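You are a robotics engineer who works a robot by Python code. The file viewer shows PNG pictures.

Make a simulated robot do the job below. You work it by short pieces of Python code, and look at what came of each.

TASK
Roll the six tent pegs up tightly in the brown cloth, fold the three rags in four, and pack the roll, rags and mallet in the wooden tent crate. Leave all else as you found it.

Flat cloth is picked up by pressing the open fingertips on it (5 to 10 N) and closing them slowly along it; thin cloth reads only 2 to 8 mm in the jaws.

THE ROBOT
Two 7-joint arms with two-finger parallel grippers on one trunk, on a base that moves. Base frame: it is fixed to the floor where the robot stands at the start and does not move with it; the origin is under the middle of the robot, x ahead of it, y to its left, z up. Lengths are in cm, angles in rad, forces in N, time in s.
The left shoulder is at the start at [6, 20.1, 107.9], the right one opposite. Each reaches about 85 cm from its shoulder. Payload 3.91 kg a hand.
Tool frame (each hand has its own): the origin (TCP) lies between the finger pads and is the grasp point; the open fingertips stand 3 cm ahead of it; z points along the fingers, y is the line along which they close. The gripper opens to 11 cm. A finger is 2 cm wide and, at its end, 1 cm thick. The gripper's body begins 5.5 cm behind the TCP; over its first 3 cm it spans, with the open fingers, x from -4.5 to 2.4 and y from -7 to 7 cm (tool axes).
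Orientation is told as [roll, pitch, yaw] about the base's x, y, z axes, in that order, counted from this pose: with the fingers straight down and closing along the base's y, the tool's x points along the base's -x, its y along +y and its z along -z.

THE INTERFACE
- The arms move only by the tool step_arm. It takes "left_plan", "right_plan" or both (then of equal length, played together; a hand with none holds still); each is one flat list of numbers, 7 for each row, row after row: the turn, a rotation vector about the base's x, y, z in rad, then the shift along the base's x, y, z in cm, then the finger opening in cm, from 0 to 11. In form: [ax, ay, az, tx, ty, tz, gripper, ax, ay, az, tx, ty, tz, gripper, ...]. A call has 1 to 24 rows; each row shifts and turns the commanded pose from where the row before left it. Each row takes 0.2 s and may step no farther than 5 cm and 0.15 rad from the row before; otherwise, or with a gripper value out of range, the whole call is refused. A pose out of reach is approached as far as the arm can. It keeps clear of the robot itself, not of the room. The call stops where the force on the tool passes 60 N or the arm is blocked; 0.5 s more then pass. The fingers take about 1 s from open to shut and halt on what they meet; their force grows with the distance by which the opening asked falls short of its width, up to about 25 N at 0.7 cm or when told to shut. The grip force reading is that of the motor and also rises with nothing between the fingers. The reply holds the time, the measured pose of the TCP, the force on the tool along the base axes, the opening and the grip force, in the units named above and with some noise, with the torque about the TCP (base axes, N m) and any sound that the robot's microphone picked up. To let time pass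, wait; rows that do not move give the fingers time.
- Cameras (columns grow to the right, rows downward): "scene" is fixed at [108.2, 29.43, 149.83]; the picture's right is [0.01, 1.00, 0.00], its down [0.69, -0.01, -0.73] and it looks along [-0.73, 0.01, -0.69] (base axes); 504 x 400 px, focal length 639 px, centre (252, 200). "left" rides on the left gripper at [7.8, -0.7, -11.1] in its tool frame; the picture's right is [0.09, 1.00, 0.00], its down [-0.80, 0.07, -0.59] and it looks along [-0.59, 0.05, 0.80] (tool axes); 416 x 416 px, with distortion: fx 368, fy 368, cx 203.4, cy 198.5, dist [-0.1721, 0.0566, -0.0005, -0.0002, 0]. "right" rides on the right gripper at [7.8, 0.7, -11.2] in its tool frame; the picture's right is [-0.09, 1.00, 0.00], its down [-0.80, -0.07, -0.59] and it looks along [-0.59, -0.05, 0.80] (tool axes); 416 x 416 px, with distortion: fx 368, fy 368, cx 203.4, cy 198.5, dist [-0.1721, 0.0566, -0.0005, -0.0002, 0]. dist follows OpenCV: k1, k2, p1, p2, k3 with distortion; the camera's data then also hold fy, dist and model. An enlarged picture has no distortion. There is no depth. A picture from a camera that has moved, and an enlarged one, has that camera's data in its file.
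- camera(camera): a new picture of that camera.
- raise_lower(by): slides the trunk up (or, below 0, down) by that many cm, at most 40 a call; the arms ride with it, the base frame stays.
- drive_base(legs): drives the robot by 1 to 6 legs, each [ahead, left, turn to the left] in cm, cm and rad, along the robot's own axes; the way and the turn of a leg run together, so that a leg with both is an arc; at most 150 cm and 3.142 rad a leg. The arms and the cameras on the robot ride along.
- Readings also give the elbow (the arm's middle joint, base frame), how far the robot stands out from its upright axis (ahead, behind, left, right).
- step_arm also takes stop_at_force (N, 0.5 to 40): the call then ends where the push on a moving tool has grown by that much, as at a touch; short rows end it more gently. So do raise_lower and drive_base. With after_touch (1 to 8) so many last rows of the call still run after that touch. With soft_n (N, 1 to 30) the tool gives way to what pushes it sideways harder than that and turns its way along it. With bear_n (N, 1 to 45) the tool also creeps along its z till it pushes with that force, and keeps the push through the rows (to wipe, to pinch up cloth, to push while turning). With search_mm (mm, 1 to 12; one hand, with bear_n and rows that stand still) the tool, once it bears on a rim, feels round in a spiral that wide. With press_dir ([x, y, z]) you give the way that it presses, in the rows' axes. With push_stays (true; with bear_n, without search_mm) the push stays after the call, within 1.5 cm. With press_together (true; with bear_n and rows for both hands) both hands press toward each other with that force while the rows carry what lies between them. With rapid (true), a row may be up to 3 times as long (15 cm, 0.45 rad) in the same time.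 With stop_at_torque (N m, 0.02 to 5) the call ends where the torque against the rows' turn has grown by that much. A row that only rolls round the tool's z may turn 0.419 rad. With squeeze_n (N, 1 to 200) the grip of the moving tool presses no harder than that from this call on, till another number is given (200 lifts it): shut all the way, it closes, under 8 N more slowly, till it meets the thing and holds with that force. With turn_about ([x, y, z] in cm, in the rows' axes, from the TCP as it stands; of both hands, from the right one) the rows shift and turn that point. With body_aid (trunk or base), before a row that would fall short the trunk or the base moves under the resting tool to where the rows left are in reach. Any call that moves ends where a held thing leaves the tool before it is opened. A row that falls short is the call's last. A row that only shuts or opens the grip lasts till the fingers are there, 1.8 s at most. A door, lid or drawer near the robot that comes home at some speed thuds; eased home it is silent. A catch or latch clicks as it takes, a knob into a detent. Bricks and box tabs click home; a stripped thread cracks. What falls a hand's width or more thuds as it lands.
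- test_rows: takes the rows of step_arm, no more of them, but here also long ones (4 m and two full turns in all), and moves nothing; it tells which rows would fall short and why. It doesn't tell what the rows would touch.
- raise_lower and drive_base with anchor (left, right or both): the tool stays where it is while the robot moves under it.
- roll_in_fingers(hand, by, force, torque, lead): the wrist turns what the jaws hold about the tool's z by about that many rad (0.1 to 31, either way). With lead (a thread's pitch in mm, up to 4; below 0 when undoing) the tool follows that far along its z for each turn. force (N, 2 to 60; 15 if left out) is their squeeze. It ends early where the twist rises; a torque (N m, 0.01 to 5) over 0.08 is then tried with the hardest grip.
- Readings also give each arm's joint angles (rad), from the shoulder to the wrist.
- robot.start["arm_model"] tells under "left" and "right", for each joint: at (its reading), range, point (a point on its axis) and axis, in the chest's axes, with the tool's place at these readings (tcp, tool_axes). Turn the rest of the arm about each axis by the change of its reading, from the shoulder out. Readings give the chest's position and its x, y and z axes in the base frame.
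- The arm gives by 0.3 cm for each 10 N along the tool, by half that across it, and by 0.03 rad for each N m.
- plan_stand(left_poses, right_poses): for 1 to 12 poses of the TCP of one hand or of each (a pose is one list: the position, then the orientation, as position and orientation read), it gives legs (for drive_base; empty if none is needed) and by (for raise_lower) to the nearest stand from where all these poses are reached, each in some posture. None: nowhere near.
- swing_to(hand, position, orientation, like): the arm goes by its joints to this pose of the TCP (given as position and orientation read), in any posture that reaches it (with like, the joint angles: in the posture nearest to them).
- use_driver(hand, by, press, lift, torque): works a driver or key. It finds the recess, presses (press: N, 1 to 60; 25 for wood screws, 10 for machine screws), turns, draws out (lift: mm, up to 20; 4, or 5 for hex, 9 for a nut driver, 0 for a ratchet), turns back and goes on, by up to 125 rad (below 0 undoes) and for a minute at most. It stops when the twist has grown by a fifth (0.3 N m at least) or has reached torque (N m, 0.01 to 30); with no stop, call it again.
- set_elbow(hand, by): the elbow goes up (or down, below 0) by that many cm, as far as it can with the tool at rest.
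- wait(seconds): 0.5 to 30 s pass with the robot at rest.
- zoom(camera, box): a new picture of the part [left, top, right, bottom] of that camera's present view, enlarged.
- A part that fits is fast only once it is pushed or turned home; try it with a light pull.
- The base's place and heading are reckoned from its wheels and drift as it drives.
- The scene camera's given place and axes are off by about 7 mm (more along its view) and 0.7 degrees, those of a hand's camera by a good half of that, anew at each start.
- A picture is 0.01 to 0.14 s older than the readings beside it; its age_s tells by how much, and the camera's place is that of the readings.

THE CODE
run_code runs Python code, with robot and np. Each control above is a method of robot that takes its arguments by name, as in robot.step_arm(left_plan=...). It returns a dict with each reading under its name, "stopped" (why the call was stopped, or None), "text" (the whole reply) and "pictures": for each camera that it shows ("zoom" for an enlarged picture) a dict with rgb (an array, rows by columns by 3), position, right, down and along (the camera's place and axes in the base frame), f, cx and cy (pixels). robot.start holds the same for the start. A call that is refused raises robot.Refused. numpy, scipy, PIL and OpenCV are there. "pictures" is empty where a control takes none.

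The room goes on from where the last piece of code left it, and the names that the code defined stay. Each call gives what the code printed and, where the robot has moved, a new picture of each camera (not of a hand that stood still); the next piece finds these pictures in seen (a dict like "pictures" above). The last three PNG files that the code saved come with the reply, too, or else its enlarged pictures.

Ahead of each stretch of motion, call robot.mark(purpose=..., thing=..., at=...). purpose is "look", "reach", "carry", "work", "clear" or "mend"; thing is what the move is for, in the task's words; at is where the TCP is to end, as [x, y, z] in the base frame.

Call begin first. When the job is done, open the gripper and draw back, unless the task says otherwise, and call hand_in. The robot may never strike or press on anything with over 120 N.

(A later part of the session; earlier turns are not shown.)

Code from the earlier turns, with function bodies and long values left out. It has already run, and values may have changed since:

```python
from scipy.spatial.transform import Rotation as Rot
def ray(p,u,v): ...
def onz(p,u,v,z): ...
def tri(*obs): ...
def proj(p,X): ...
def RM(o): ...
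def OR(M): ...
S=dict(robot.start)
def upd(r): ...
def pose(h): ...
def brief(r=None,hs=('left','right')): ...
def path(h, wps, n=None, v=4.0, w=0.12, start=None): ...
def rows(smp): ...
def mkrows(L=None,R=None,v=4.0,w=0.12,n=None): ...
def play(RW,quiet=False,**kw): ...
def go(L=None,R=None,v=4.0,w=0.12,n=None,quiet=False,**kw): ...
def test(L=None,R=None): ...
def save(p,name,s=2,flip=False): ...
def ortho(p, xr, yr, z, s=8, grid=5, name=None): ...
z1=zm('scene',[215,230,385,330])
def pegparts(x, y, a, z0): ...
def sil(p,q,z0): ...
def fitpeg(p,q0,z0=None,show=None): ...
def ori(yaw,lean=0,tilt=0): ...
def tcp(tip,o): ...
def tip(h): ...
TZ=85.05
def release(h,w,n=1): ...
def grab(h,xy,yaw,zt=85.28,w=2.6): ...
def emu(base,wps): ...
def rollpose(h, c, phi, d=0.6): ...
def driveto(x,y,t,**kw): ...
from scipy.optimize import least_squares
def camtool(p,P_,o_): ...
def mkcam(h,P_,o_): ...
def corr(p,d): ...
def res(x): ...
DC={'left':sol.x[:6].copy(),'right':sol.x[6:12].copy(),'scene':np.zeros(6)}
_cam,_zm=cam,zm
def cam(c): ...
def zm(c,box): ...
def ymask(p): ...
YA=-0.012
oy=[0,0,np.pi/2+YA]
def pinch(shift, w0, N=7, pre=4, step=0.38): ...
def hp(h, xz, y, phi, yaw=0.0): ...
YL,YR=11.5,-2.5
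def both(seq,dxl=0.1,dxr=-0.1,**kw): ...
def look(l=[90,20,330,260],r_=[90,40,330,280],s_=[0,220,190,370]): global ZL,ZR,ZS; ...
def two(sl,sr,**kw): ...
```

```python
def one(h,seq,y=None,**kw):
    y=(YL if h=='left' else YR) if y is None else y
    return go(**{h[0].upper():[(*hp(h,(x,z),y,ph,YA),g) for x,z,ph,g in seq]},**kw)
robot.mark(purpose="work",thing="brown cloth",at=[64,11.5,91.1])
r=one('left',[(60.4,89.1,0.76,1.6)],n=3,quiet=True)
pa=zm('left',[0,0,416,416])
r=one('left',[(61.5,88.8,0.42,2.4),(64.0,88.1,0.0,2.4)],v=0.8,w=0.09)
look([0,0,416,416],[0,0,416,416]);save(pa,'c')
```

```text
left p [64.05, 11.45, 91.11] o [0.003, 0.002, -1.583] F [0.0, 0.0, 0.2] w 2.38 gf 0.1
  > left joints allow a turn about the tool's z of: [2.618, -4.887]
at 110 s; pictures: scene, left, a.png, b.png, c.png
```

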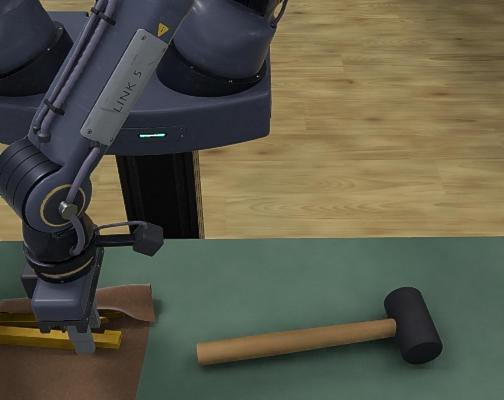

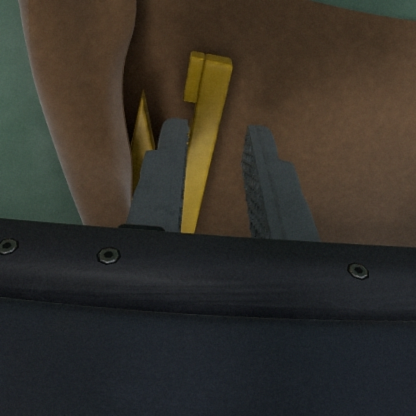

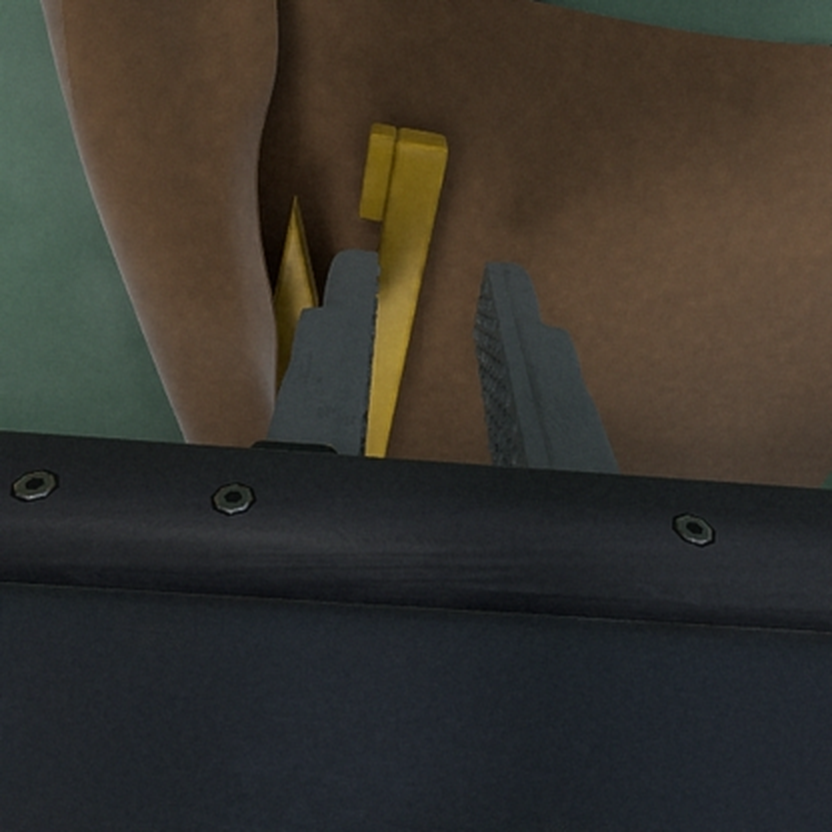

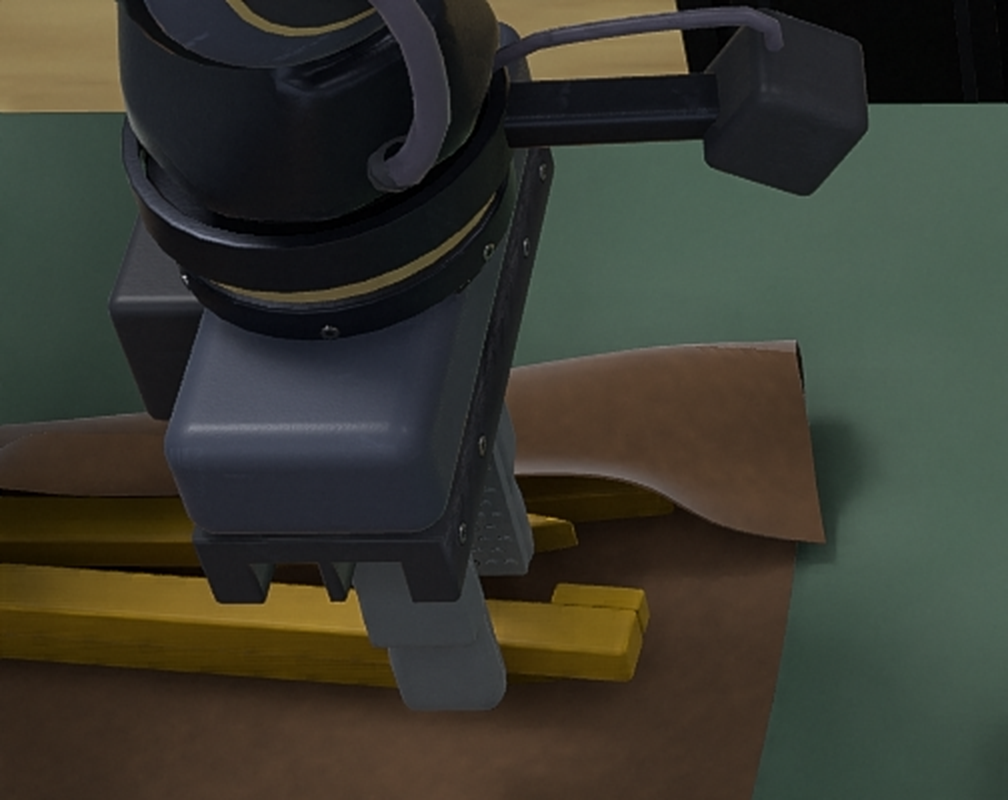

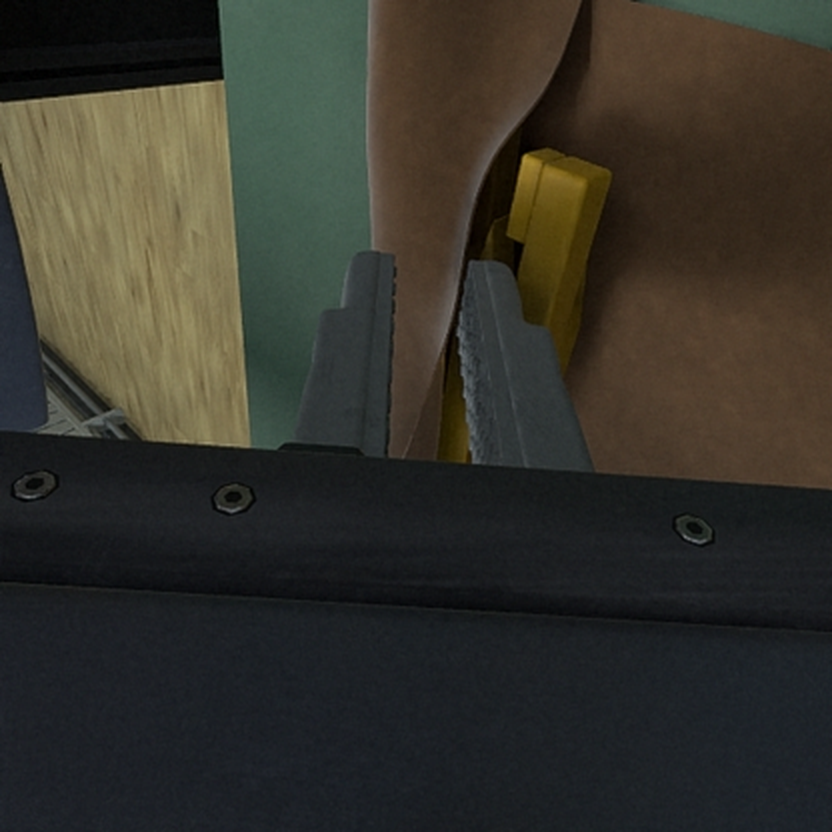

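```python
def T2(*obs): return tri(*[(p_,u/2,v/2) for p_,u,v in obs])
print('fallen head',T2((ZL,447,148),(ZS,643,612)),T2((ZL,372,124),(ZS,642,586)))
print('tip',T2((ZL,296,197),(ZS,576,523)))
print('flap edge',[onz(ZL,261/2,190/2,z_) for z_ in(86,87,88)],[onz(ZS,672/2,490/2,z_) for z_ in(86,87,88)])
print('corner',[onz(ZS,824/2,542/2,z_) for z_ in(85,86,87)])
ortho(ZL,(50,72),(0,22),TZ+1.2,36,grid=1,name='a')
ZR=zm('right',[100,0,300,200]);save(ZR,'c')
save(zm('scene',[0,270,170,370]),'b')
```

```text
fallen head (array([64.195, 14.635, 86.775]), [0.07, 0.07]) (array([62.361, 14.363, 85.094]), [0.16, 0.16])
tip (array([60.368, 12.381, 84.843]), [0.02, 0.02])
flap edge [array([59.663, 12.947, 86.   ]), array([59.865, 13.313, 87.   ]), array([60.068, 13.678, 88.   ])] [array([60.31 , 14.747, 86.   ]), array([61.06 , 14.977, 87.   ]), array([61.81 , 15.207, 88.   ])]
corner [array([61.098, 18.232, 85.   ]), array([61.825, 18.405, 86.   ]), array([62.552, 18.578, 87.   ])]
at 111 s; pictures: a.png, c.png, b.png
```

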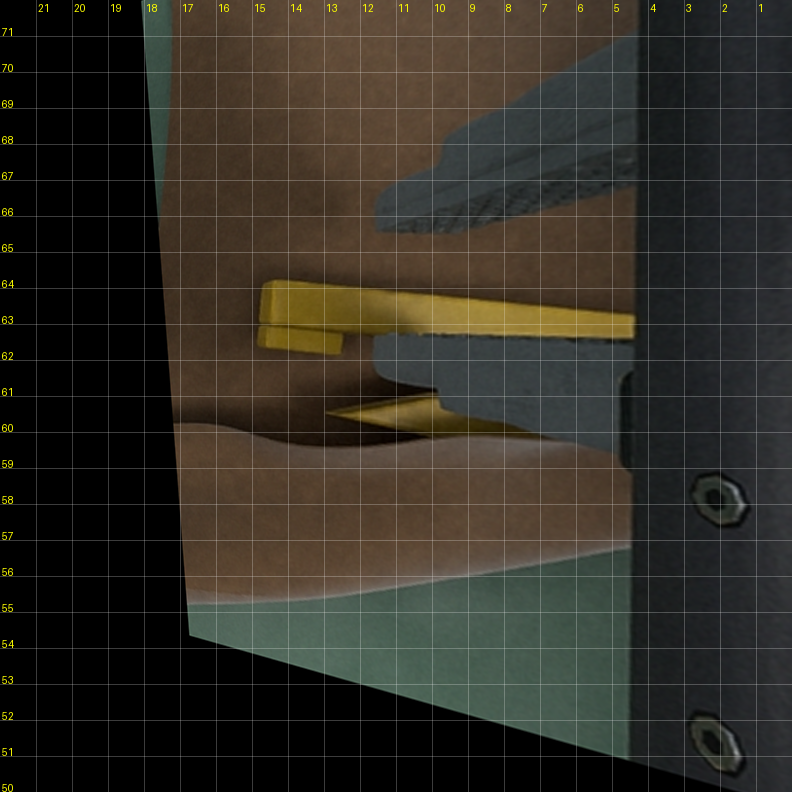

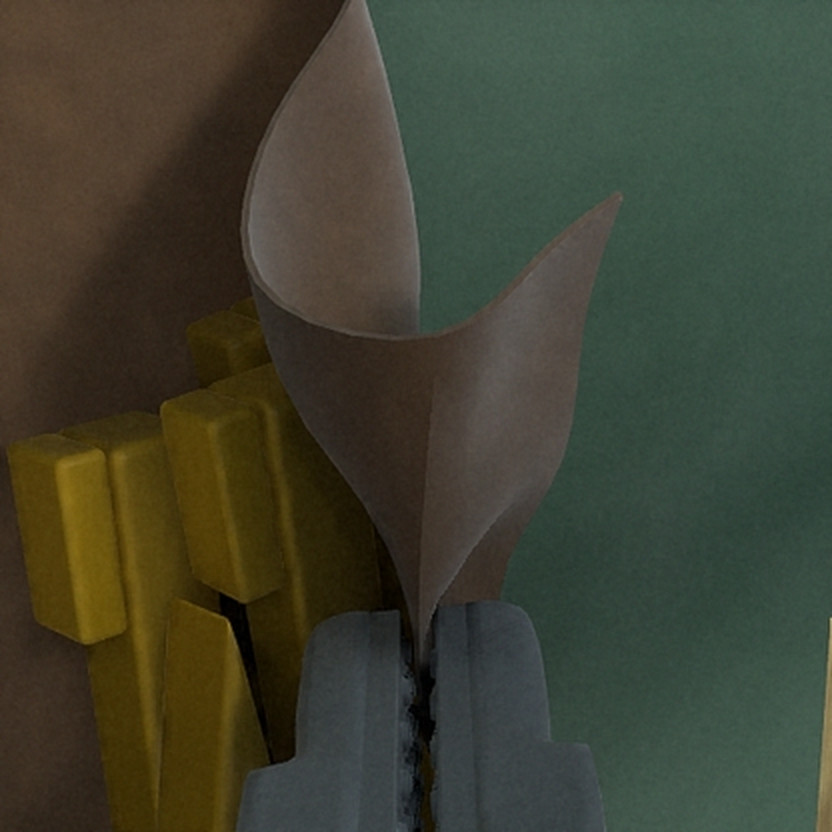

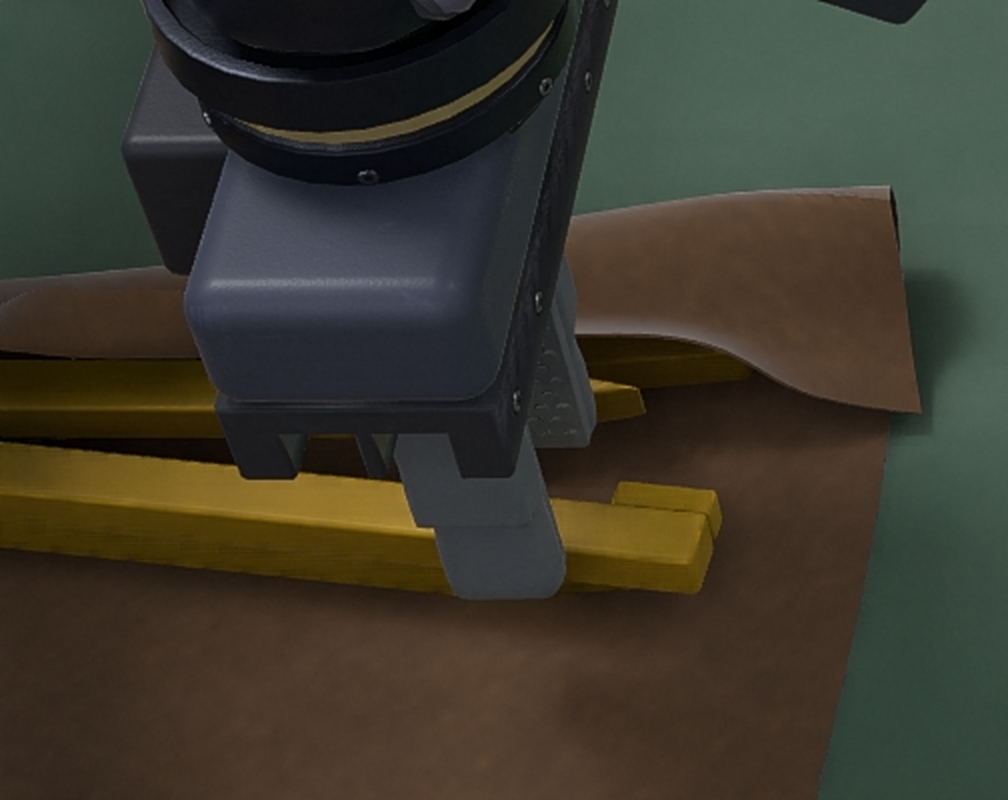

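```python
robot.mark(purpose="work",thing="brown cloth",at=[60.1,11.5,88.4])
r=one('left',[(63,89.3,0,4.0),(60.2,89.6,-0.04,9.0),(59.8,89.0,-0.05,9.8)],n=7,quiet=True)
r=one('left',[(59.8,85.42,-0.05,9.8)],v=0.9)
pa=zm('left',[0,0,416,416])
r=one('left',[(60.1,85.36,-0.06,7.0),(60.45,85.32,-0.07,4.6),(60.5,85.32,-0.07,3.0)],n=12,squeeze_n=10)
look([0,0,416,416],[100,0,300,200],[0,270,170,370]);save(pa,'c')
```

```text
left p [59.89, 11.26, 89.77] o [0.108, -0.012, -1.581] F [-2.7, 1.5, 32.9] w 9.77 gf 0.7
  > left joints allow a turn about the tool's z of: [2.793, -4.887]
left p [60.38, 11.29, 89.95] o [0.154, -0.03, -1.586] F [1.1, 0.2, 1.6] w 7.83 gf 0.4
STOPPED: stopped in row 10 (left hand): the force on the tool passed its limit at 65 N (the readings are from after the stop); the commanded pose is now the measured one
  > left joints allow a turn about the tool's z of: [2.793, -5.061]
  > stops so far: 1, the hardest at 65 N
  > stopped in row 10 (left hand): the force on the tool passed its limit at 65 N (the readings are from after the stop); the commanded pose is now the measured one
at 117 s; hardest force stop 65 N; pictures: scene, left, a.png, b.png, c.png
```

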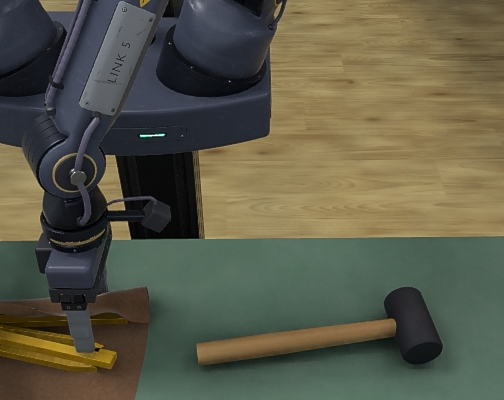

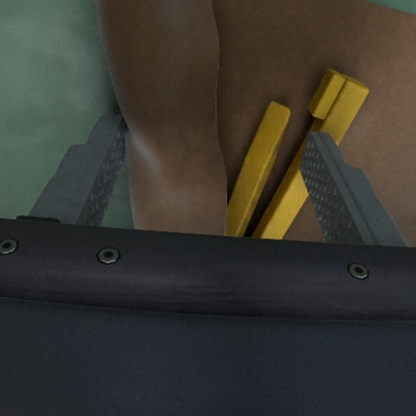

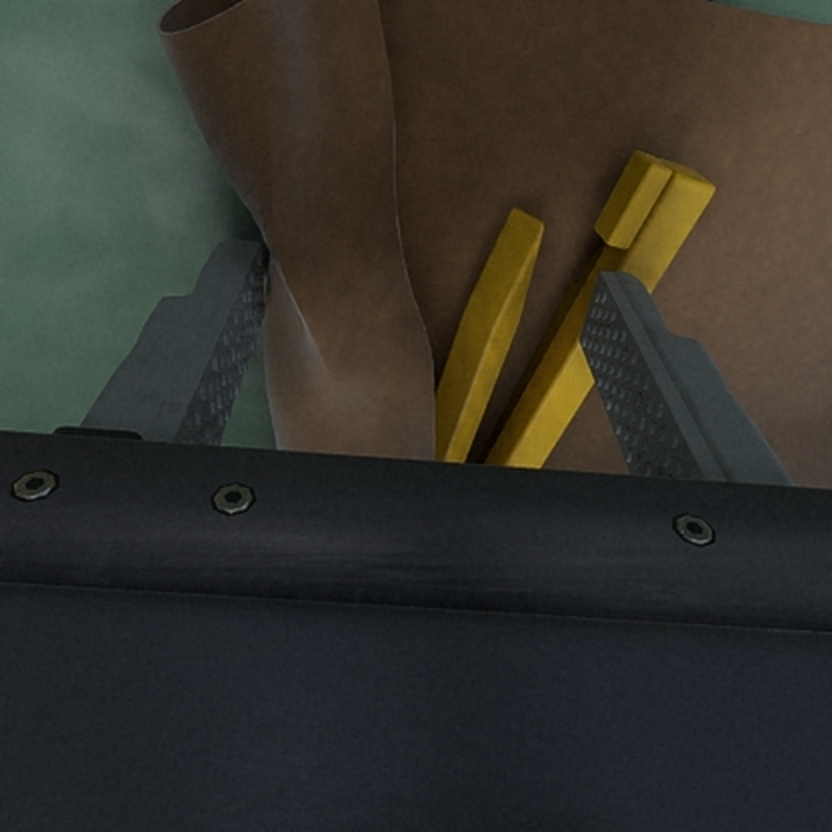

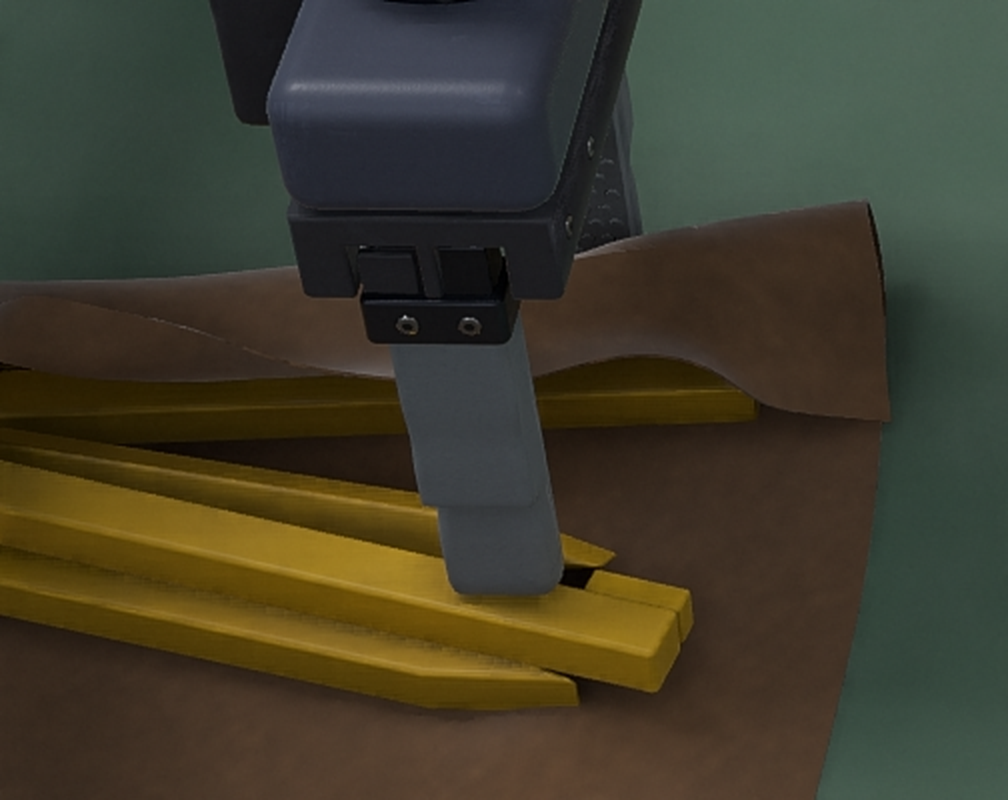

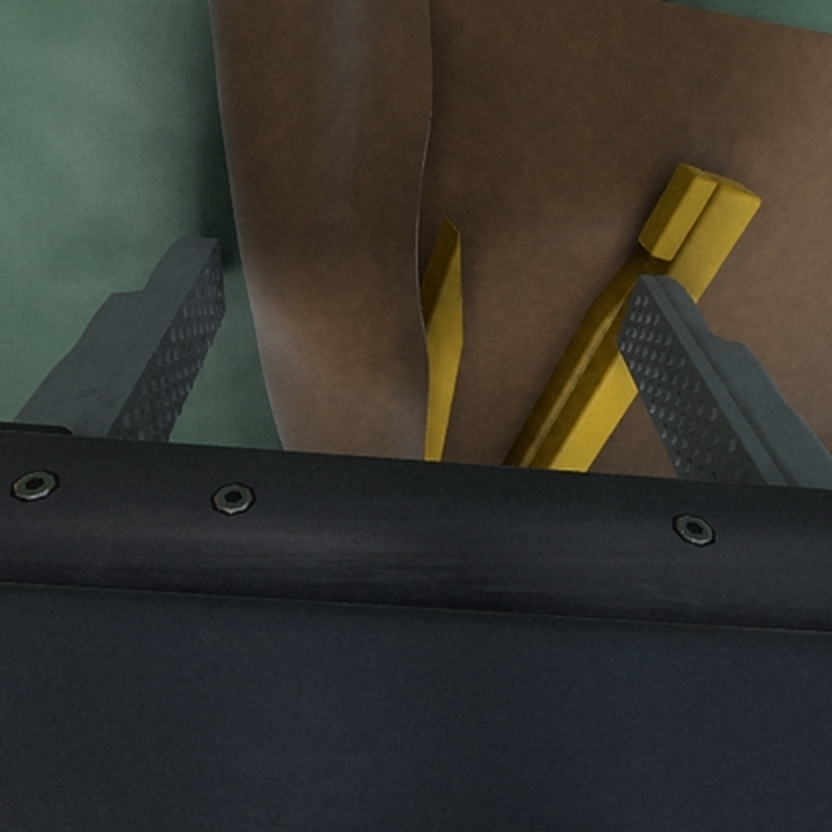

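```python
zref=_zm('scene',[0,240,170,375])
OB=[(zref,981,103,[49.5,18.85,85.15]),(z1,46,403,[54.1,26.93,86.15]),(z1,912,402,[54.52,46.23,86.15]),(zref,636,535,[61.6,13.0,86.25])]
def rs(d):
    r=[]
    for p_,u,v,X in OB: r+=list((proj(corr(p_,d),X)[0][0]-[u/2,v/2])/3)
    return np.r_[r,d[:3]/[.4,.4,.8],d[3:]/.008]
so=least_squares(rs,np.zeros(6));print(so.x,rs(so.x).round(1));DC['scene']=so.x
ZS=zm('scene',[0,270,170,370]);ZL=zm('left',[0,0,416,416]);ZR=zm('right',[0,0,416,416])
print('top A head',T2((ZL,716,184),(ZS,676,617)),'mid B tip',T2((ZL,514,207),(ZS,613,553)))
print('far B tip',onz(ZS,576/2,680/2,86.25),'mid A end',onz(ZS,756/2,392/2,86.25))
print(tip('left'),tip('right'))
ortho(ZS,(50,72),(-2,22),TZ+1.2,36,grid=1,name='a');ortho(ZL,(50,72),(-2,22),TZ+1.2,36,grid=1,name='b');save(ZR,'c')
```

```text
[ 0.129 -0.5   -0.685  0.008  0.005  0.002] [-1.2  2.2 -0.1 -0.6  1.3 -0.1  0.1 -1.7  0.3 -1.2 -0.9  1.   0.6  0.3]
top A head (array([66.553, 14.588, 87.73 ]), [0.12, 0.12]) mid B tip (array([63.143, 12.59 , 84.852]), [0.06, 0.06])
far B tip [66.999 12.606 86.25 ] mid A end [60.167 15.269 86.25 ]
[60.839 11.194 86.987] [60.02  -2.525 88.068]
at 117 s; pictures: a.png, b.png, c.png
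```

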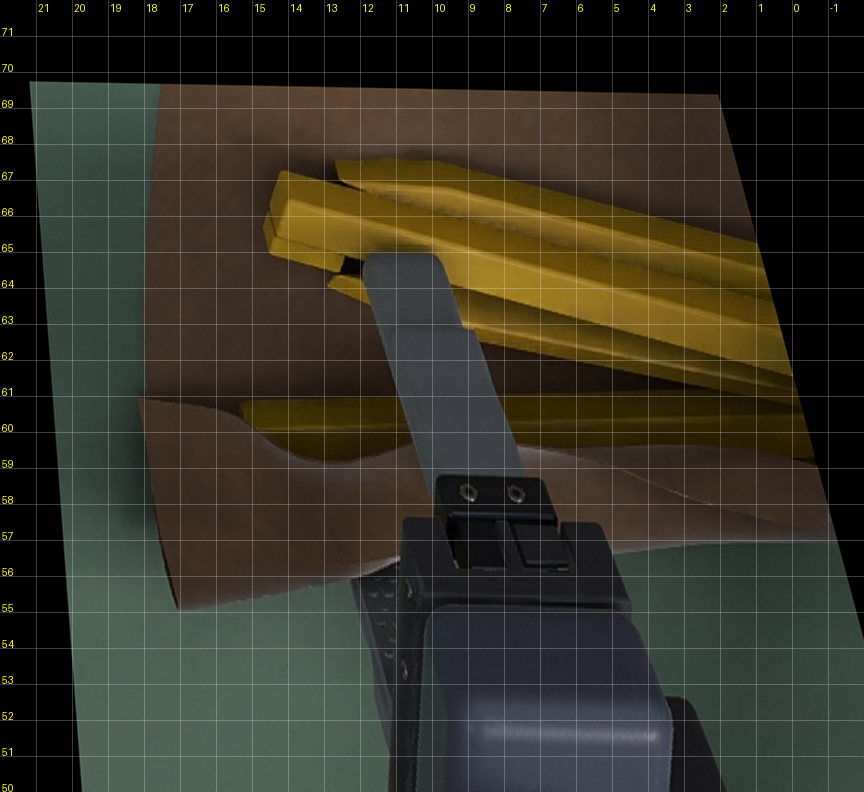

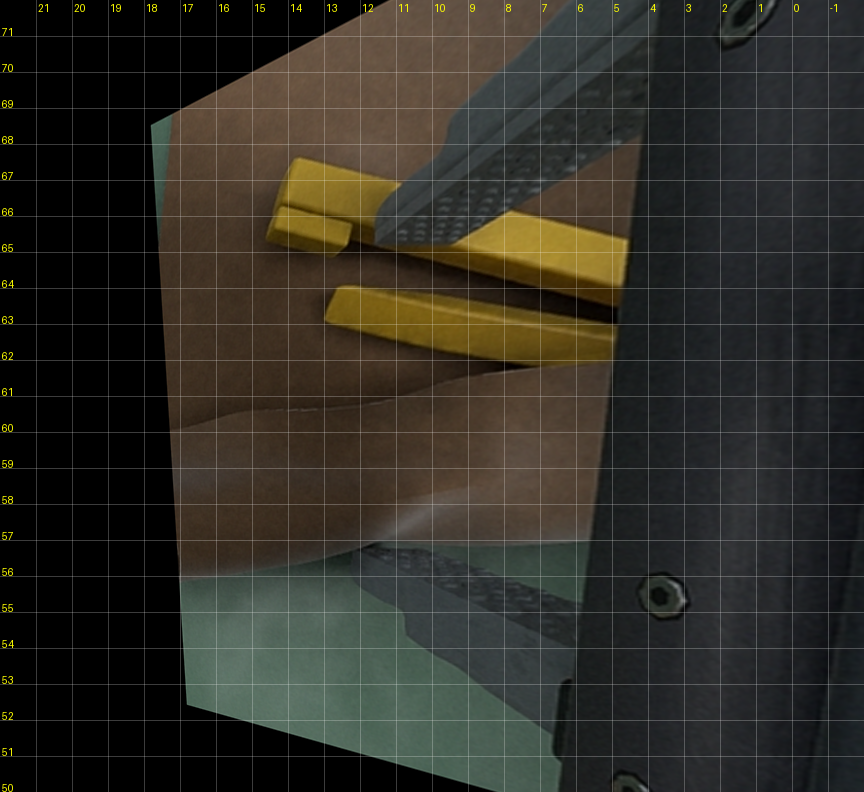

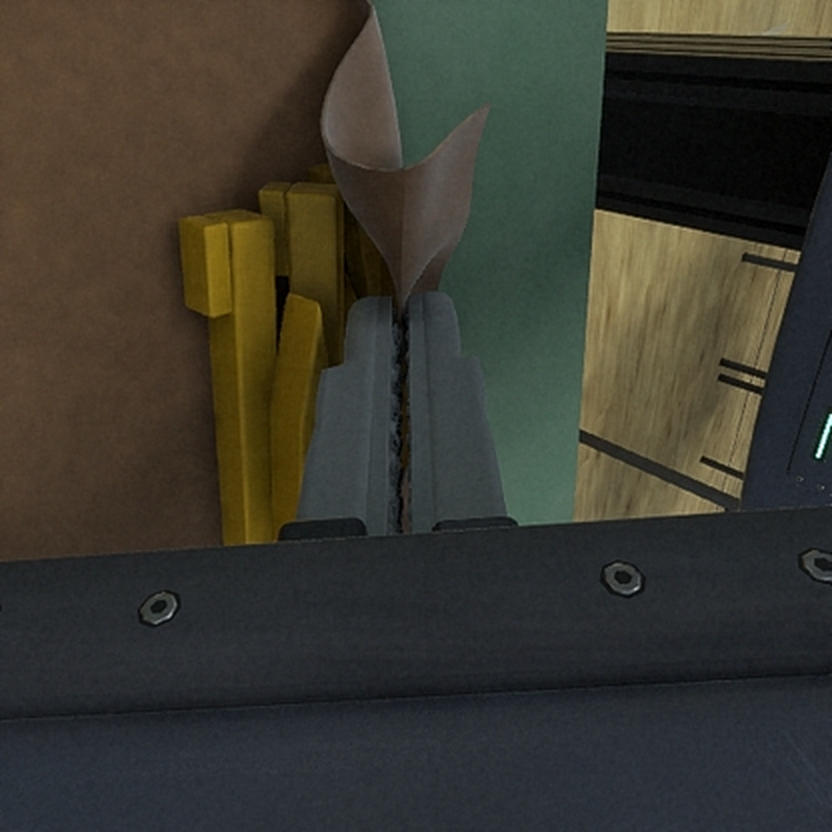

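```python
def hp(h,xz,y,phi,yaw=0.0,lean=None):
    lean=LEAN[h] if lean is None else lean
    M=Rot.from_euler('z',yaw).as_matrix()@Rot.from_euler('y',phi).as_matrix()@Rot.from_euler('x',-lean if h=='left' else lean).as_matrix()@RM([0,0,np.pi/2 if h=='right' else -np.pi/2])
    return np.array([xz[0],y,xz[1]])-3*M[:,2],OR(M)
LEAN={'left':0.15,'right':0.0}
_go=go
def go(L=None,R=None,force_ok=False,**kw):
    for h,x in(('left',L),('right',R)):
        if x is not None and not force_ok and np.linalg.norm(S[h+'_contact_force'])>13: raise RuntimeError(h+' is pressing: %s'%S[h+'_contact_force'])
    return _go(L,R,**kw)
YL=8.2
robot.mark(purpose="mend",thing="tent pegs",at=[61.8,8.6,88.5])
P_,o_=pose('left');Pr,orr=pose('right')
r=go(L=[(P_+[0,0,1.6],None,9),(*hp('left',(61.9,88.8),YL,-0.05,YA),11)],R=[(Pr+[-0.2,0,0.6],None,0)],v=1.2,n=6)
pa=zm('left',[0,0,416,416]);ortho(pa,(50,72),(-2,22),TZ+1.2,36,grid=1,name='a');save(pa,'c')
ZS=zm('scene',[0,270,170,370]);ortho(ZS,(50,72),(-2,22),TZ+1.2,36,grid=1,name='b')
```

```text
left p [61.68, 8.66, 91.36] o [0.017, -0.147, -1.59] F [0.3, 0.2, -0.2] w 10.99 gf 0.0
right p [61.91, -2.52, 90.84] o [0.798, 0.007, 1.557] F [-0.1, -0.7, 0.1] w 0.2 gf 11.1
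  > left joints allow a turn about the tool's z of: [2.618, -4.887]
  > right joints allow a turn about the tool's z of: [4.887, -2.094]
  > stops so far: 1, the hardest at 65 N
at 120 s; pictures: scene, right, left, a.png, c.png, b.png
```

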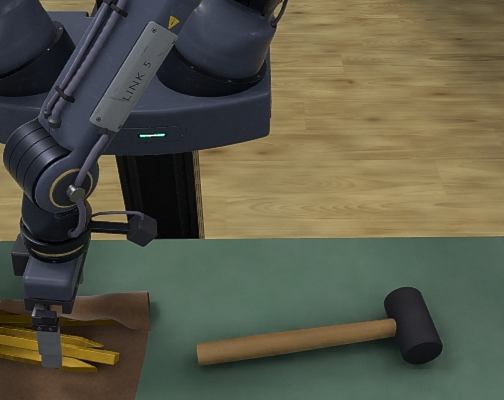

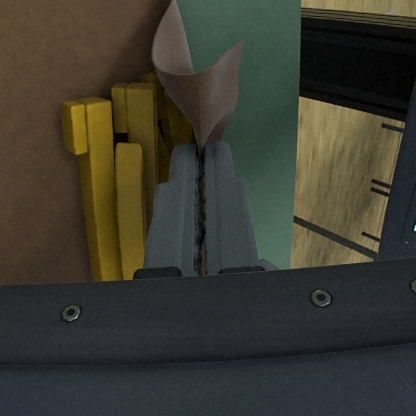

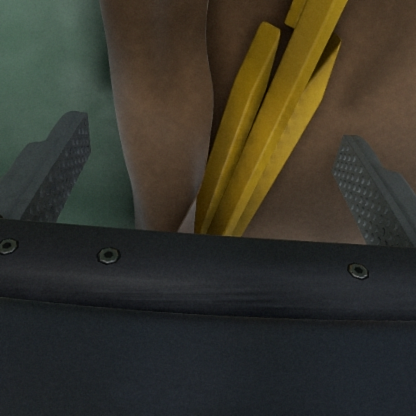

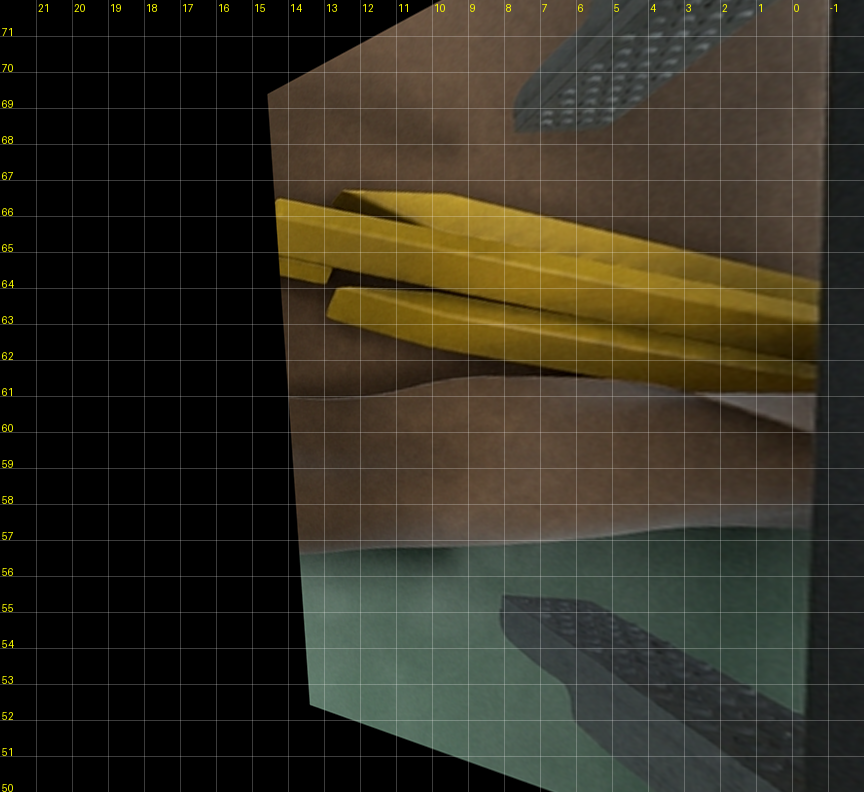

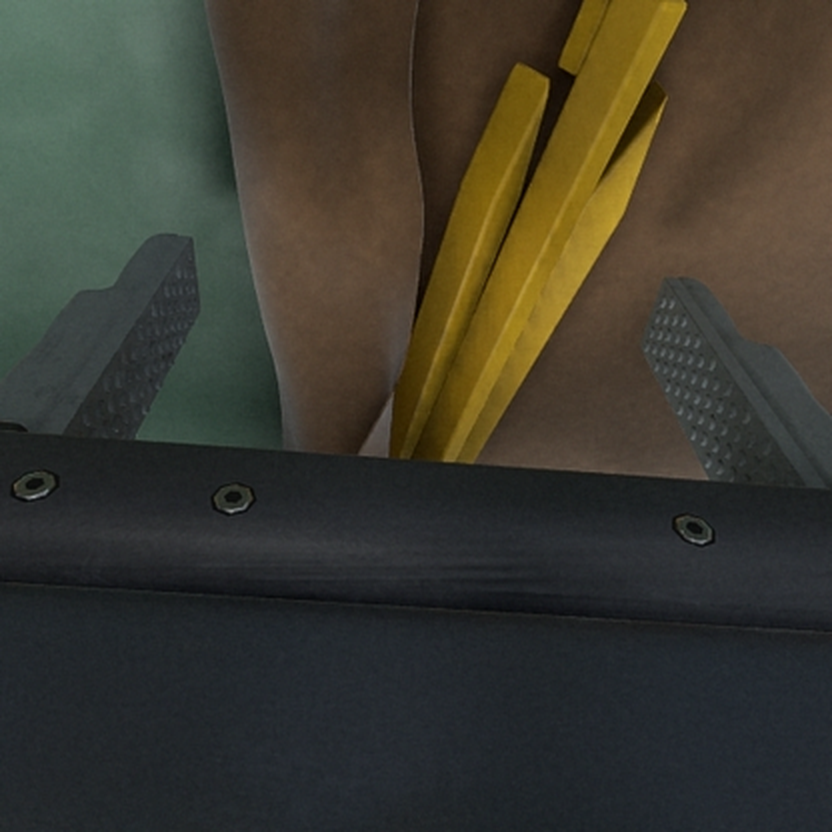

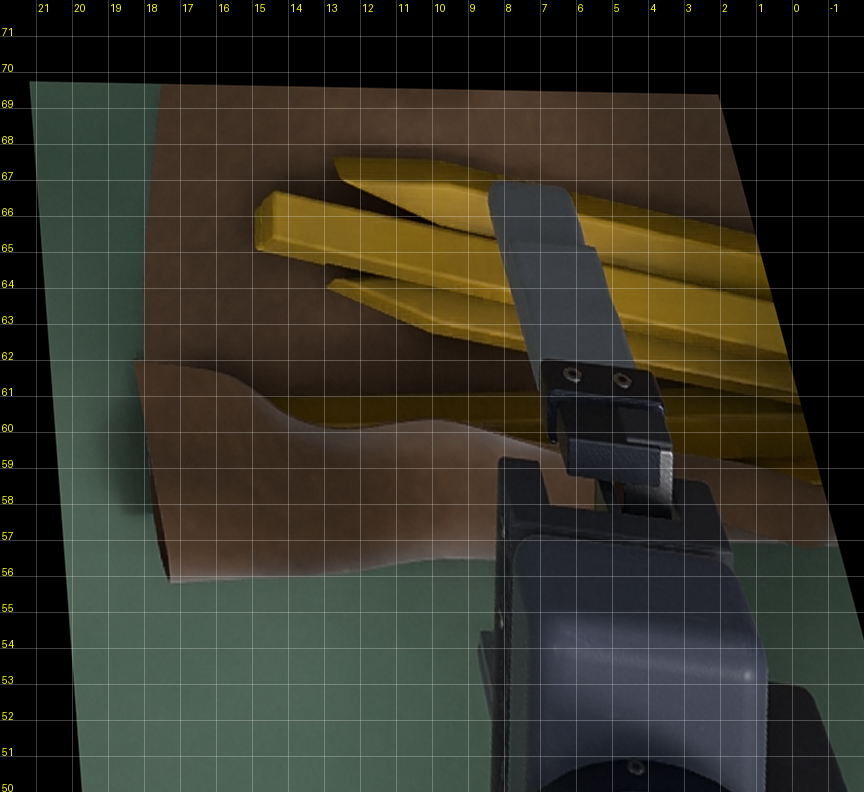

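```python
r=one('left',[(61.85,85.55,-0.05,11)],v=0.5,stop_at_force=4)
print(tip('left'))
if tip('left')[2]<85.8:
    r=one('left',[(61.2,85.5,-0.05,8.0),(60.7,85.45,-0.05,5.4),(60.5,85.45,-0.05,3.2)],n=14,squeeze_n=12)
look([0,0,416,416],[0,0,416,416],[0,270,170,370])
```

```text
left p [61.65, 8.67, 88.57] o [0.049, -0.147, -1.594] F [0.4, 0.0, -0.1] w 10.99 gf 0.1
  > left joints allow a turn about the tool's z of: [2.618, -5.061]
  > stops so far: 1, the hardest at 65 N
[61.787  8.228 85.606]
left p [60.45, 8.64, 88.39] o [0.056, -0.152, -1.585] F [1.3, -0.1, 0.9] w 4.78 gf 11.8
  > left joints allow a turn about the tool's z of: [2.793, -5.061]
  > stops so far: 1, the hardest at 65 N
at 136 s; pictures: scene, left, a.png, c.png, b.png
```

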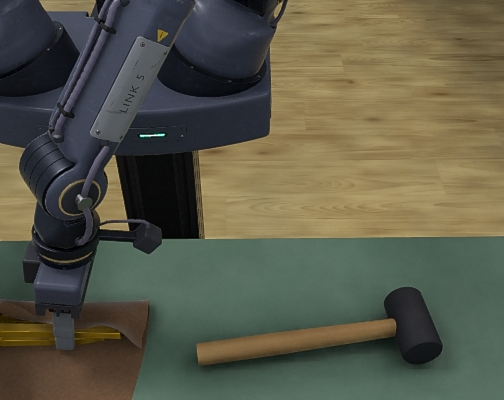

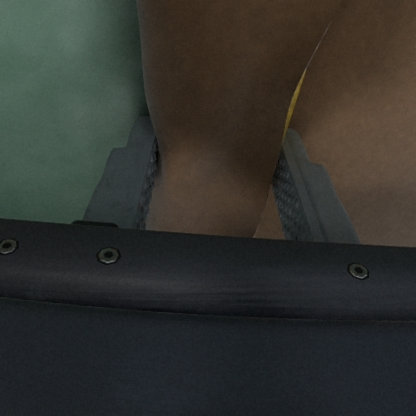

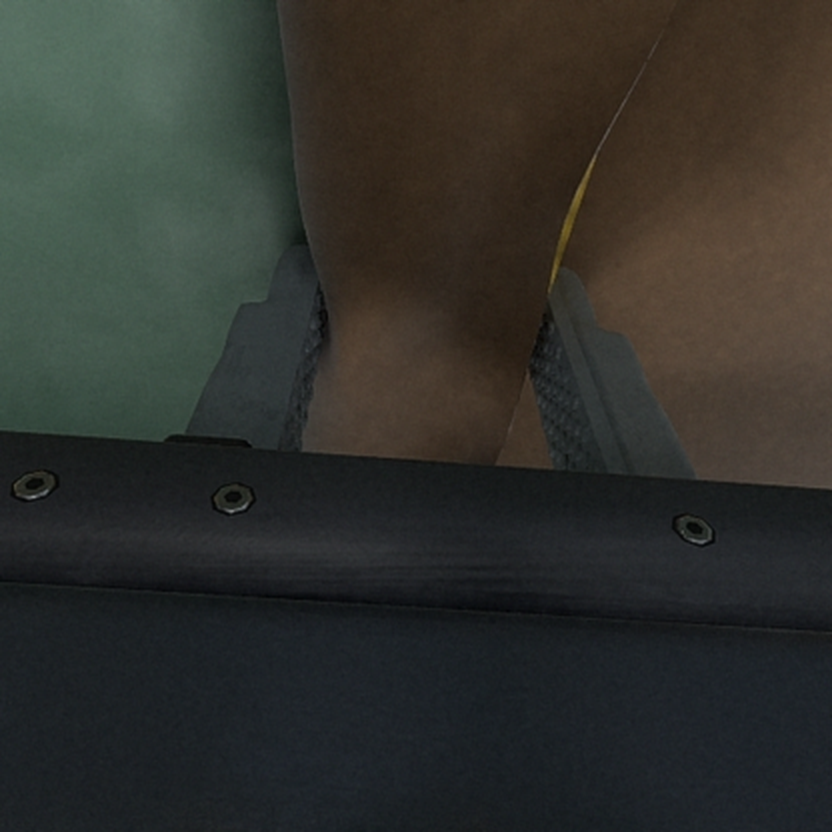

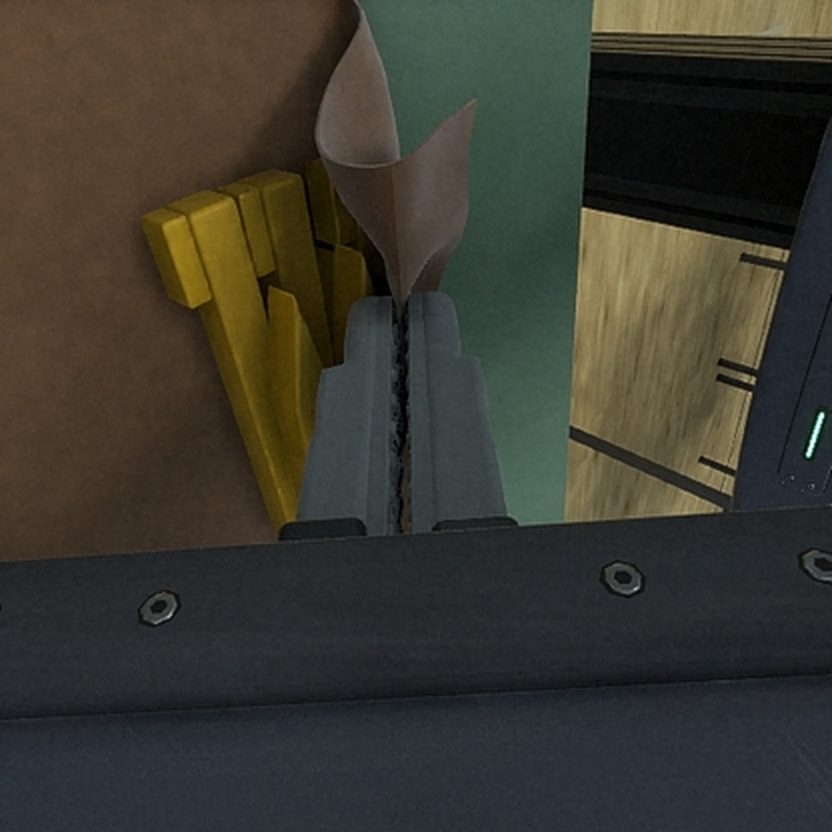

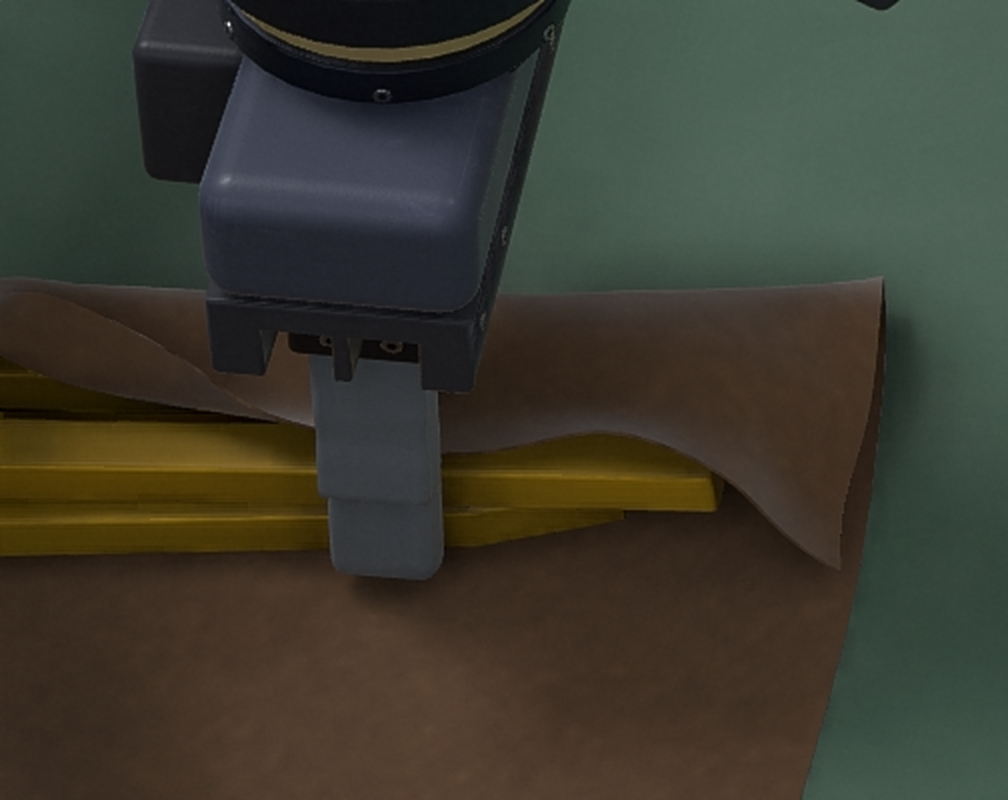

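```python
robot.mark(purpose="work",thing="brown cloth",at=[60.5,-2,88.5])
r=one('right',[(59.5,89.2,0.78,1.6)],n=3,quiet=True)
LEAN['right']=0.15;YR=-1.6
test(R=[(*hp('right',(60.3,90.2),YR,0.3,YA),6),(*hp('right',(60.6,89.2),YR,-0.05,YA),10),(*hp('right',(60.6,85.5),YR,-0.05,YA),10)])
r=one('right',[(60.0,90.3,0.55,3),(60.4,90.4,0.2,7),(60.6,89.3,-0.05,10)],v=1.5,w=0.11)
ZR=zm('right',[0,0,416,416]);save(ZR,'c');ortho(ZR,(50,72),(-12,10),TZ+1.2,36,grid=1,name='a');save(zm('scene',[0,270,170,370]),'b')
```

```text
every row is in reach
right p [60.4, -1.99, 92.33] o [-0.056, -0.147, 1.567] F [-0.3, 0.1, 0.7] w 9.95 gf 0.1
  > right joints allow a turn about the tool's z of: [5.411, -2.443]
  > stops so far: 1, the hardest at 65 N
at 141 s; pictures: scene, right, c.png, a.png, b.png
```

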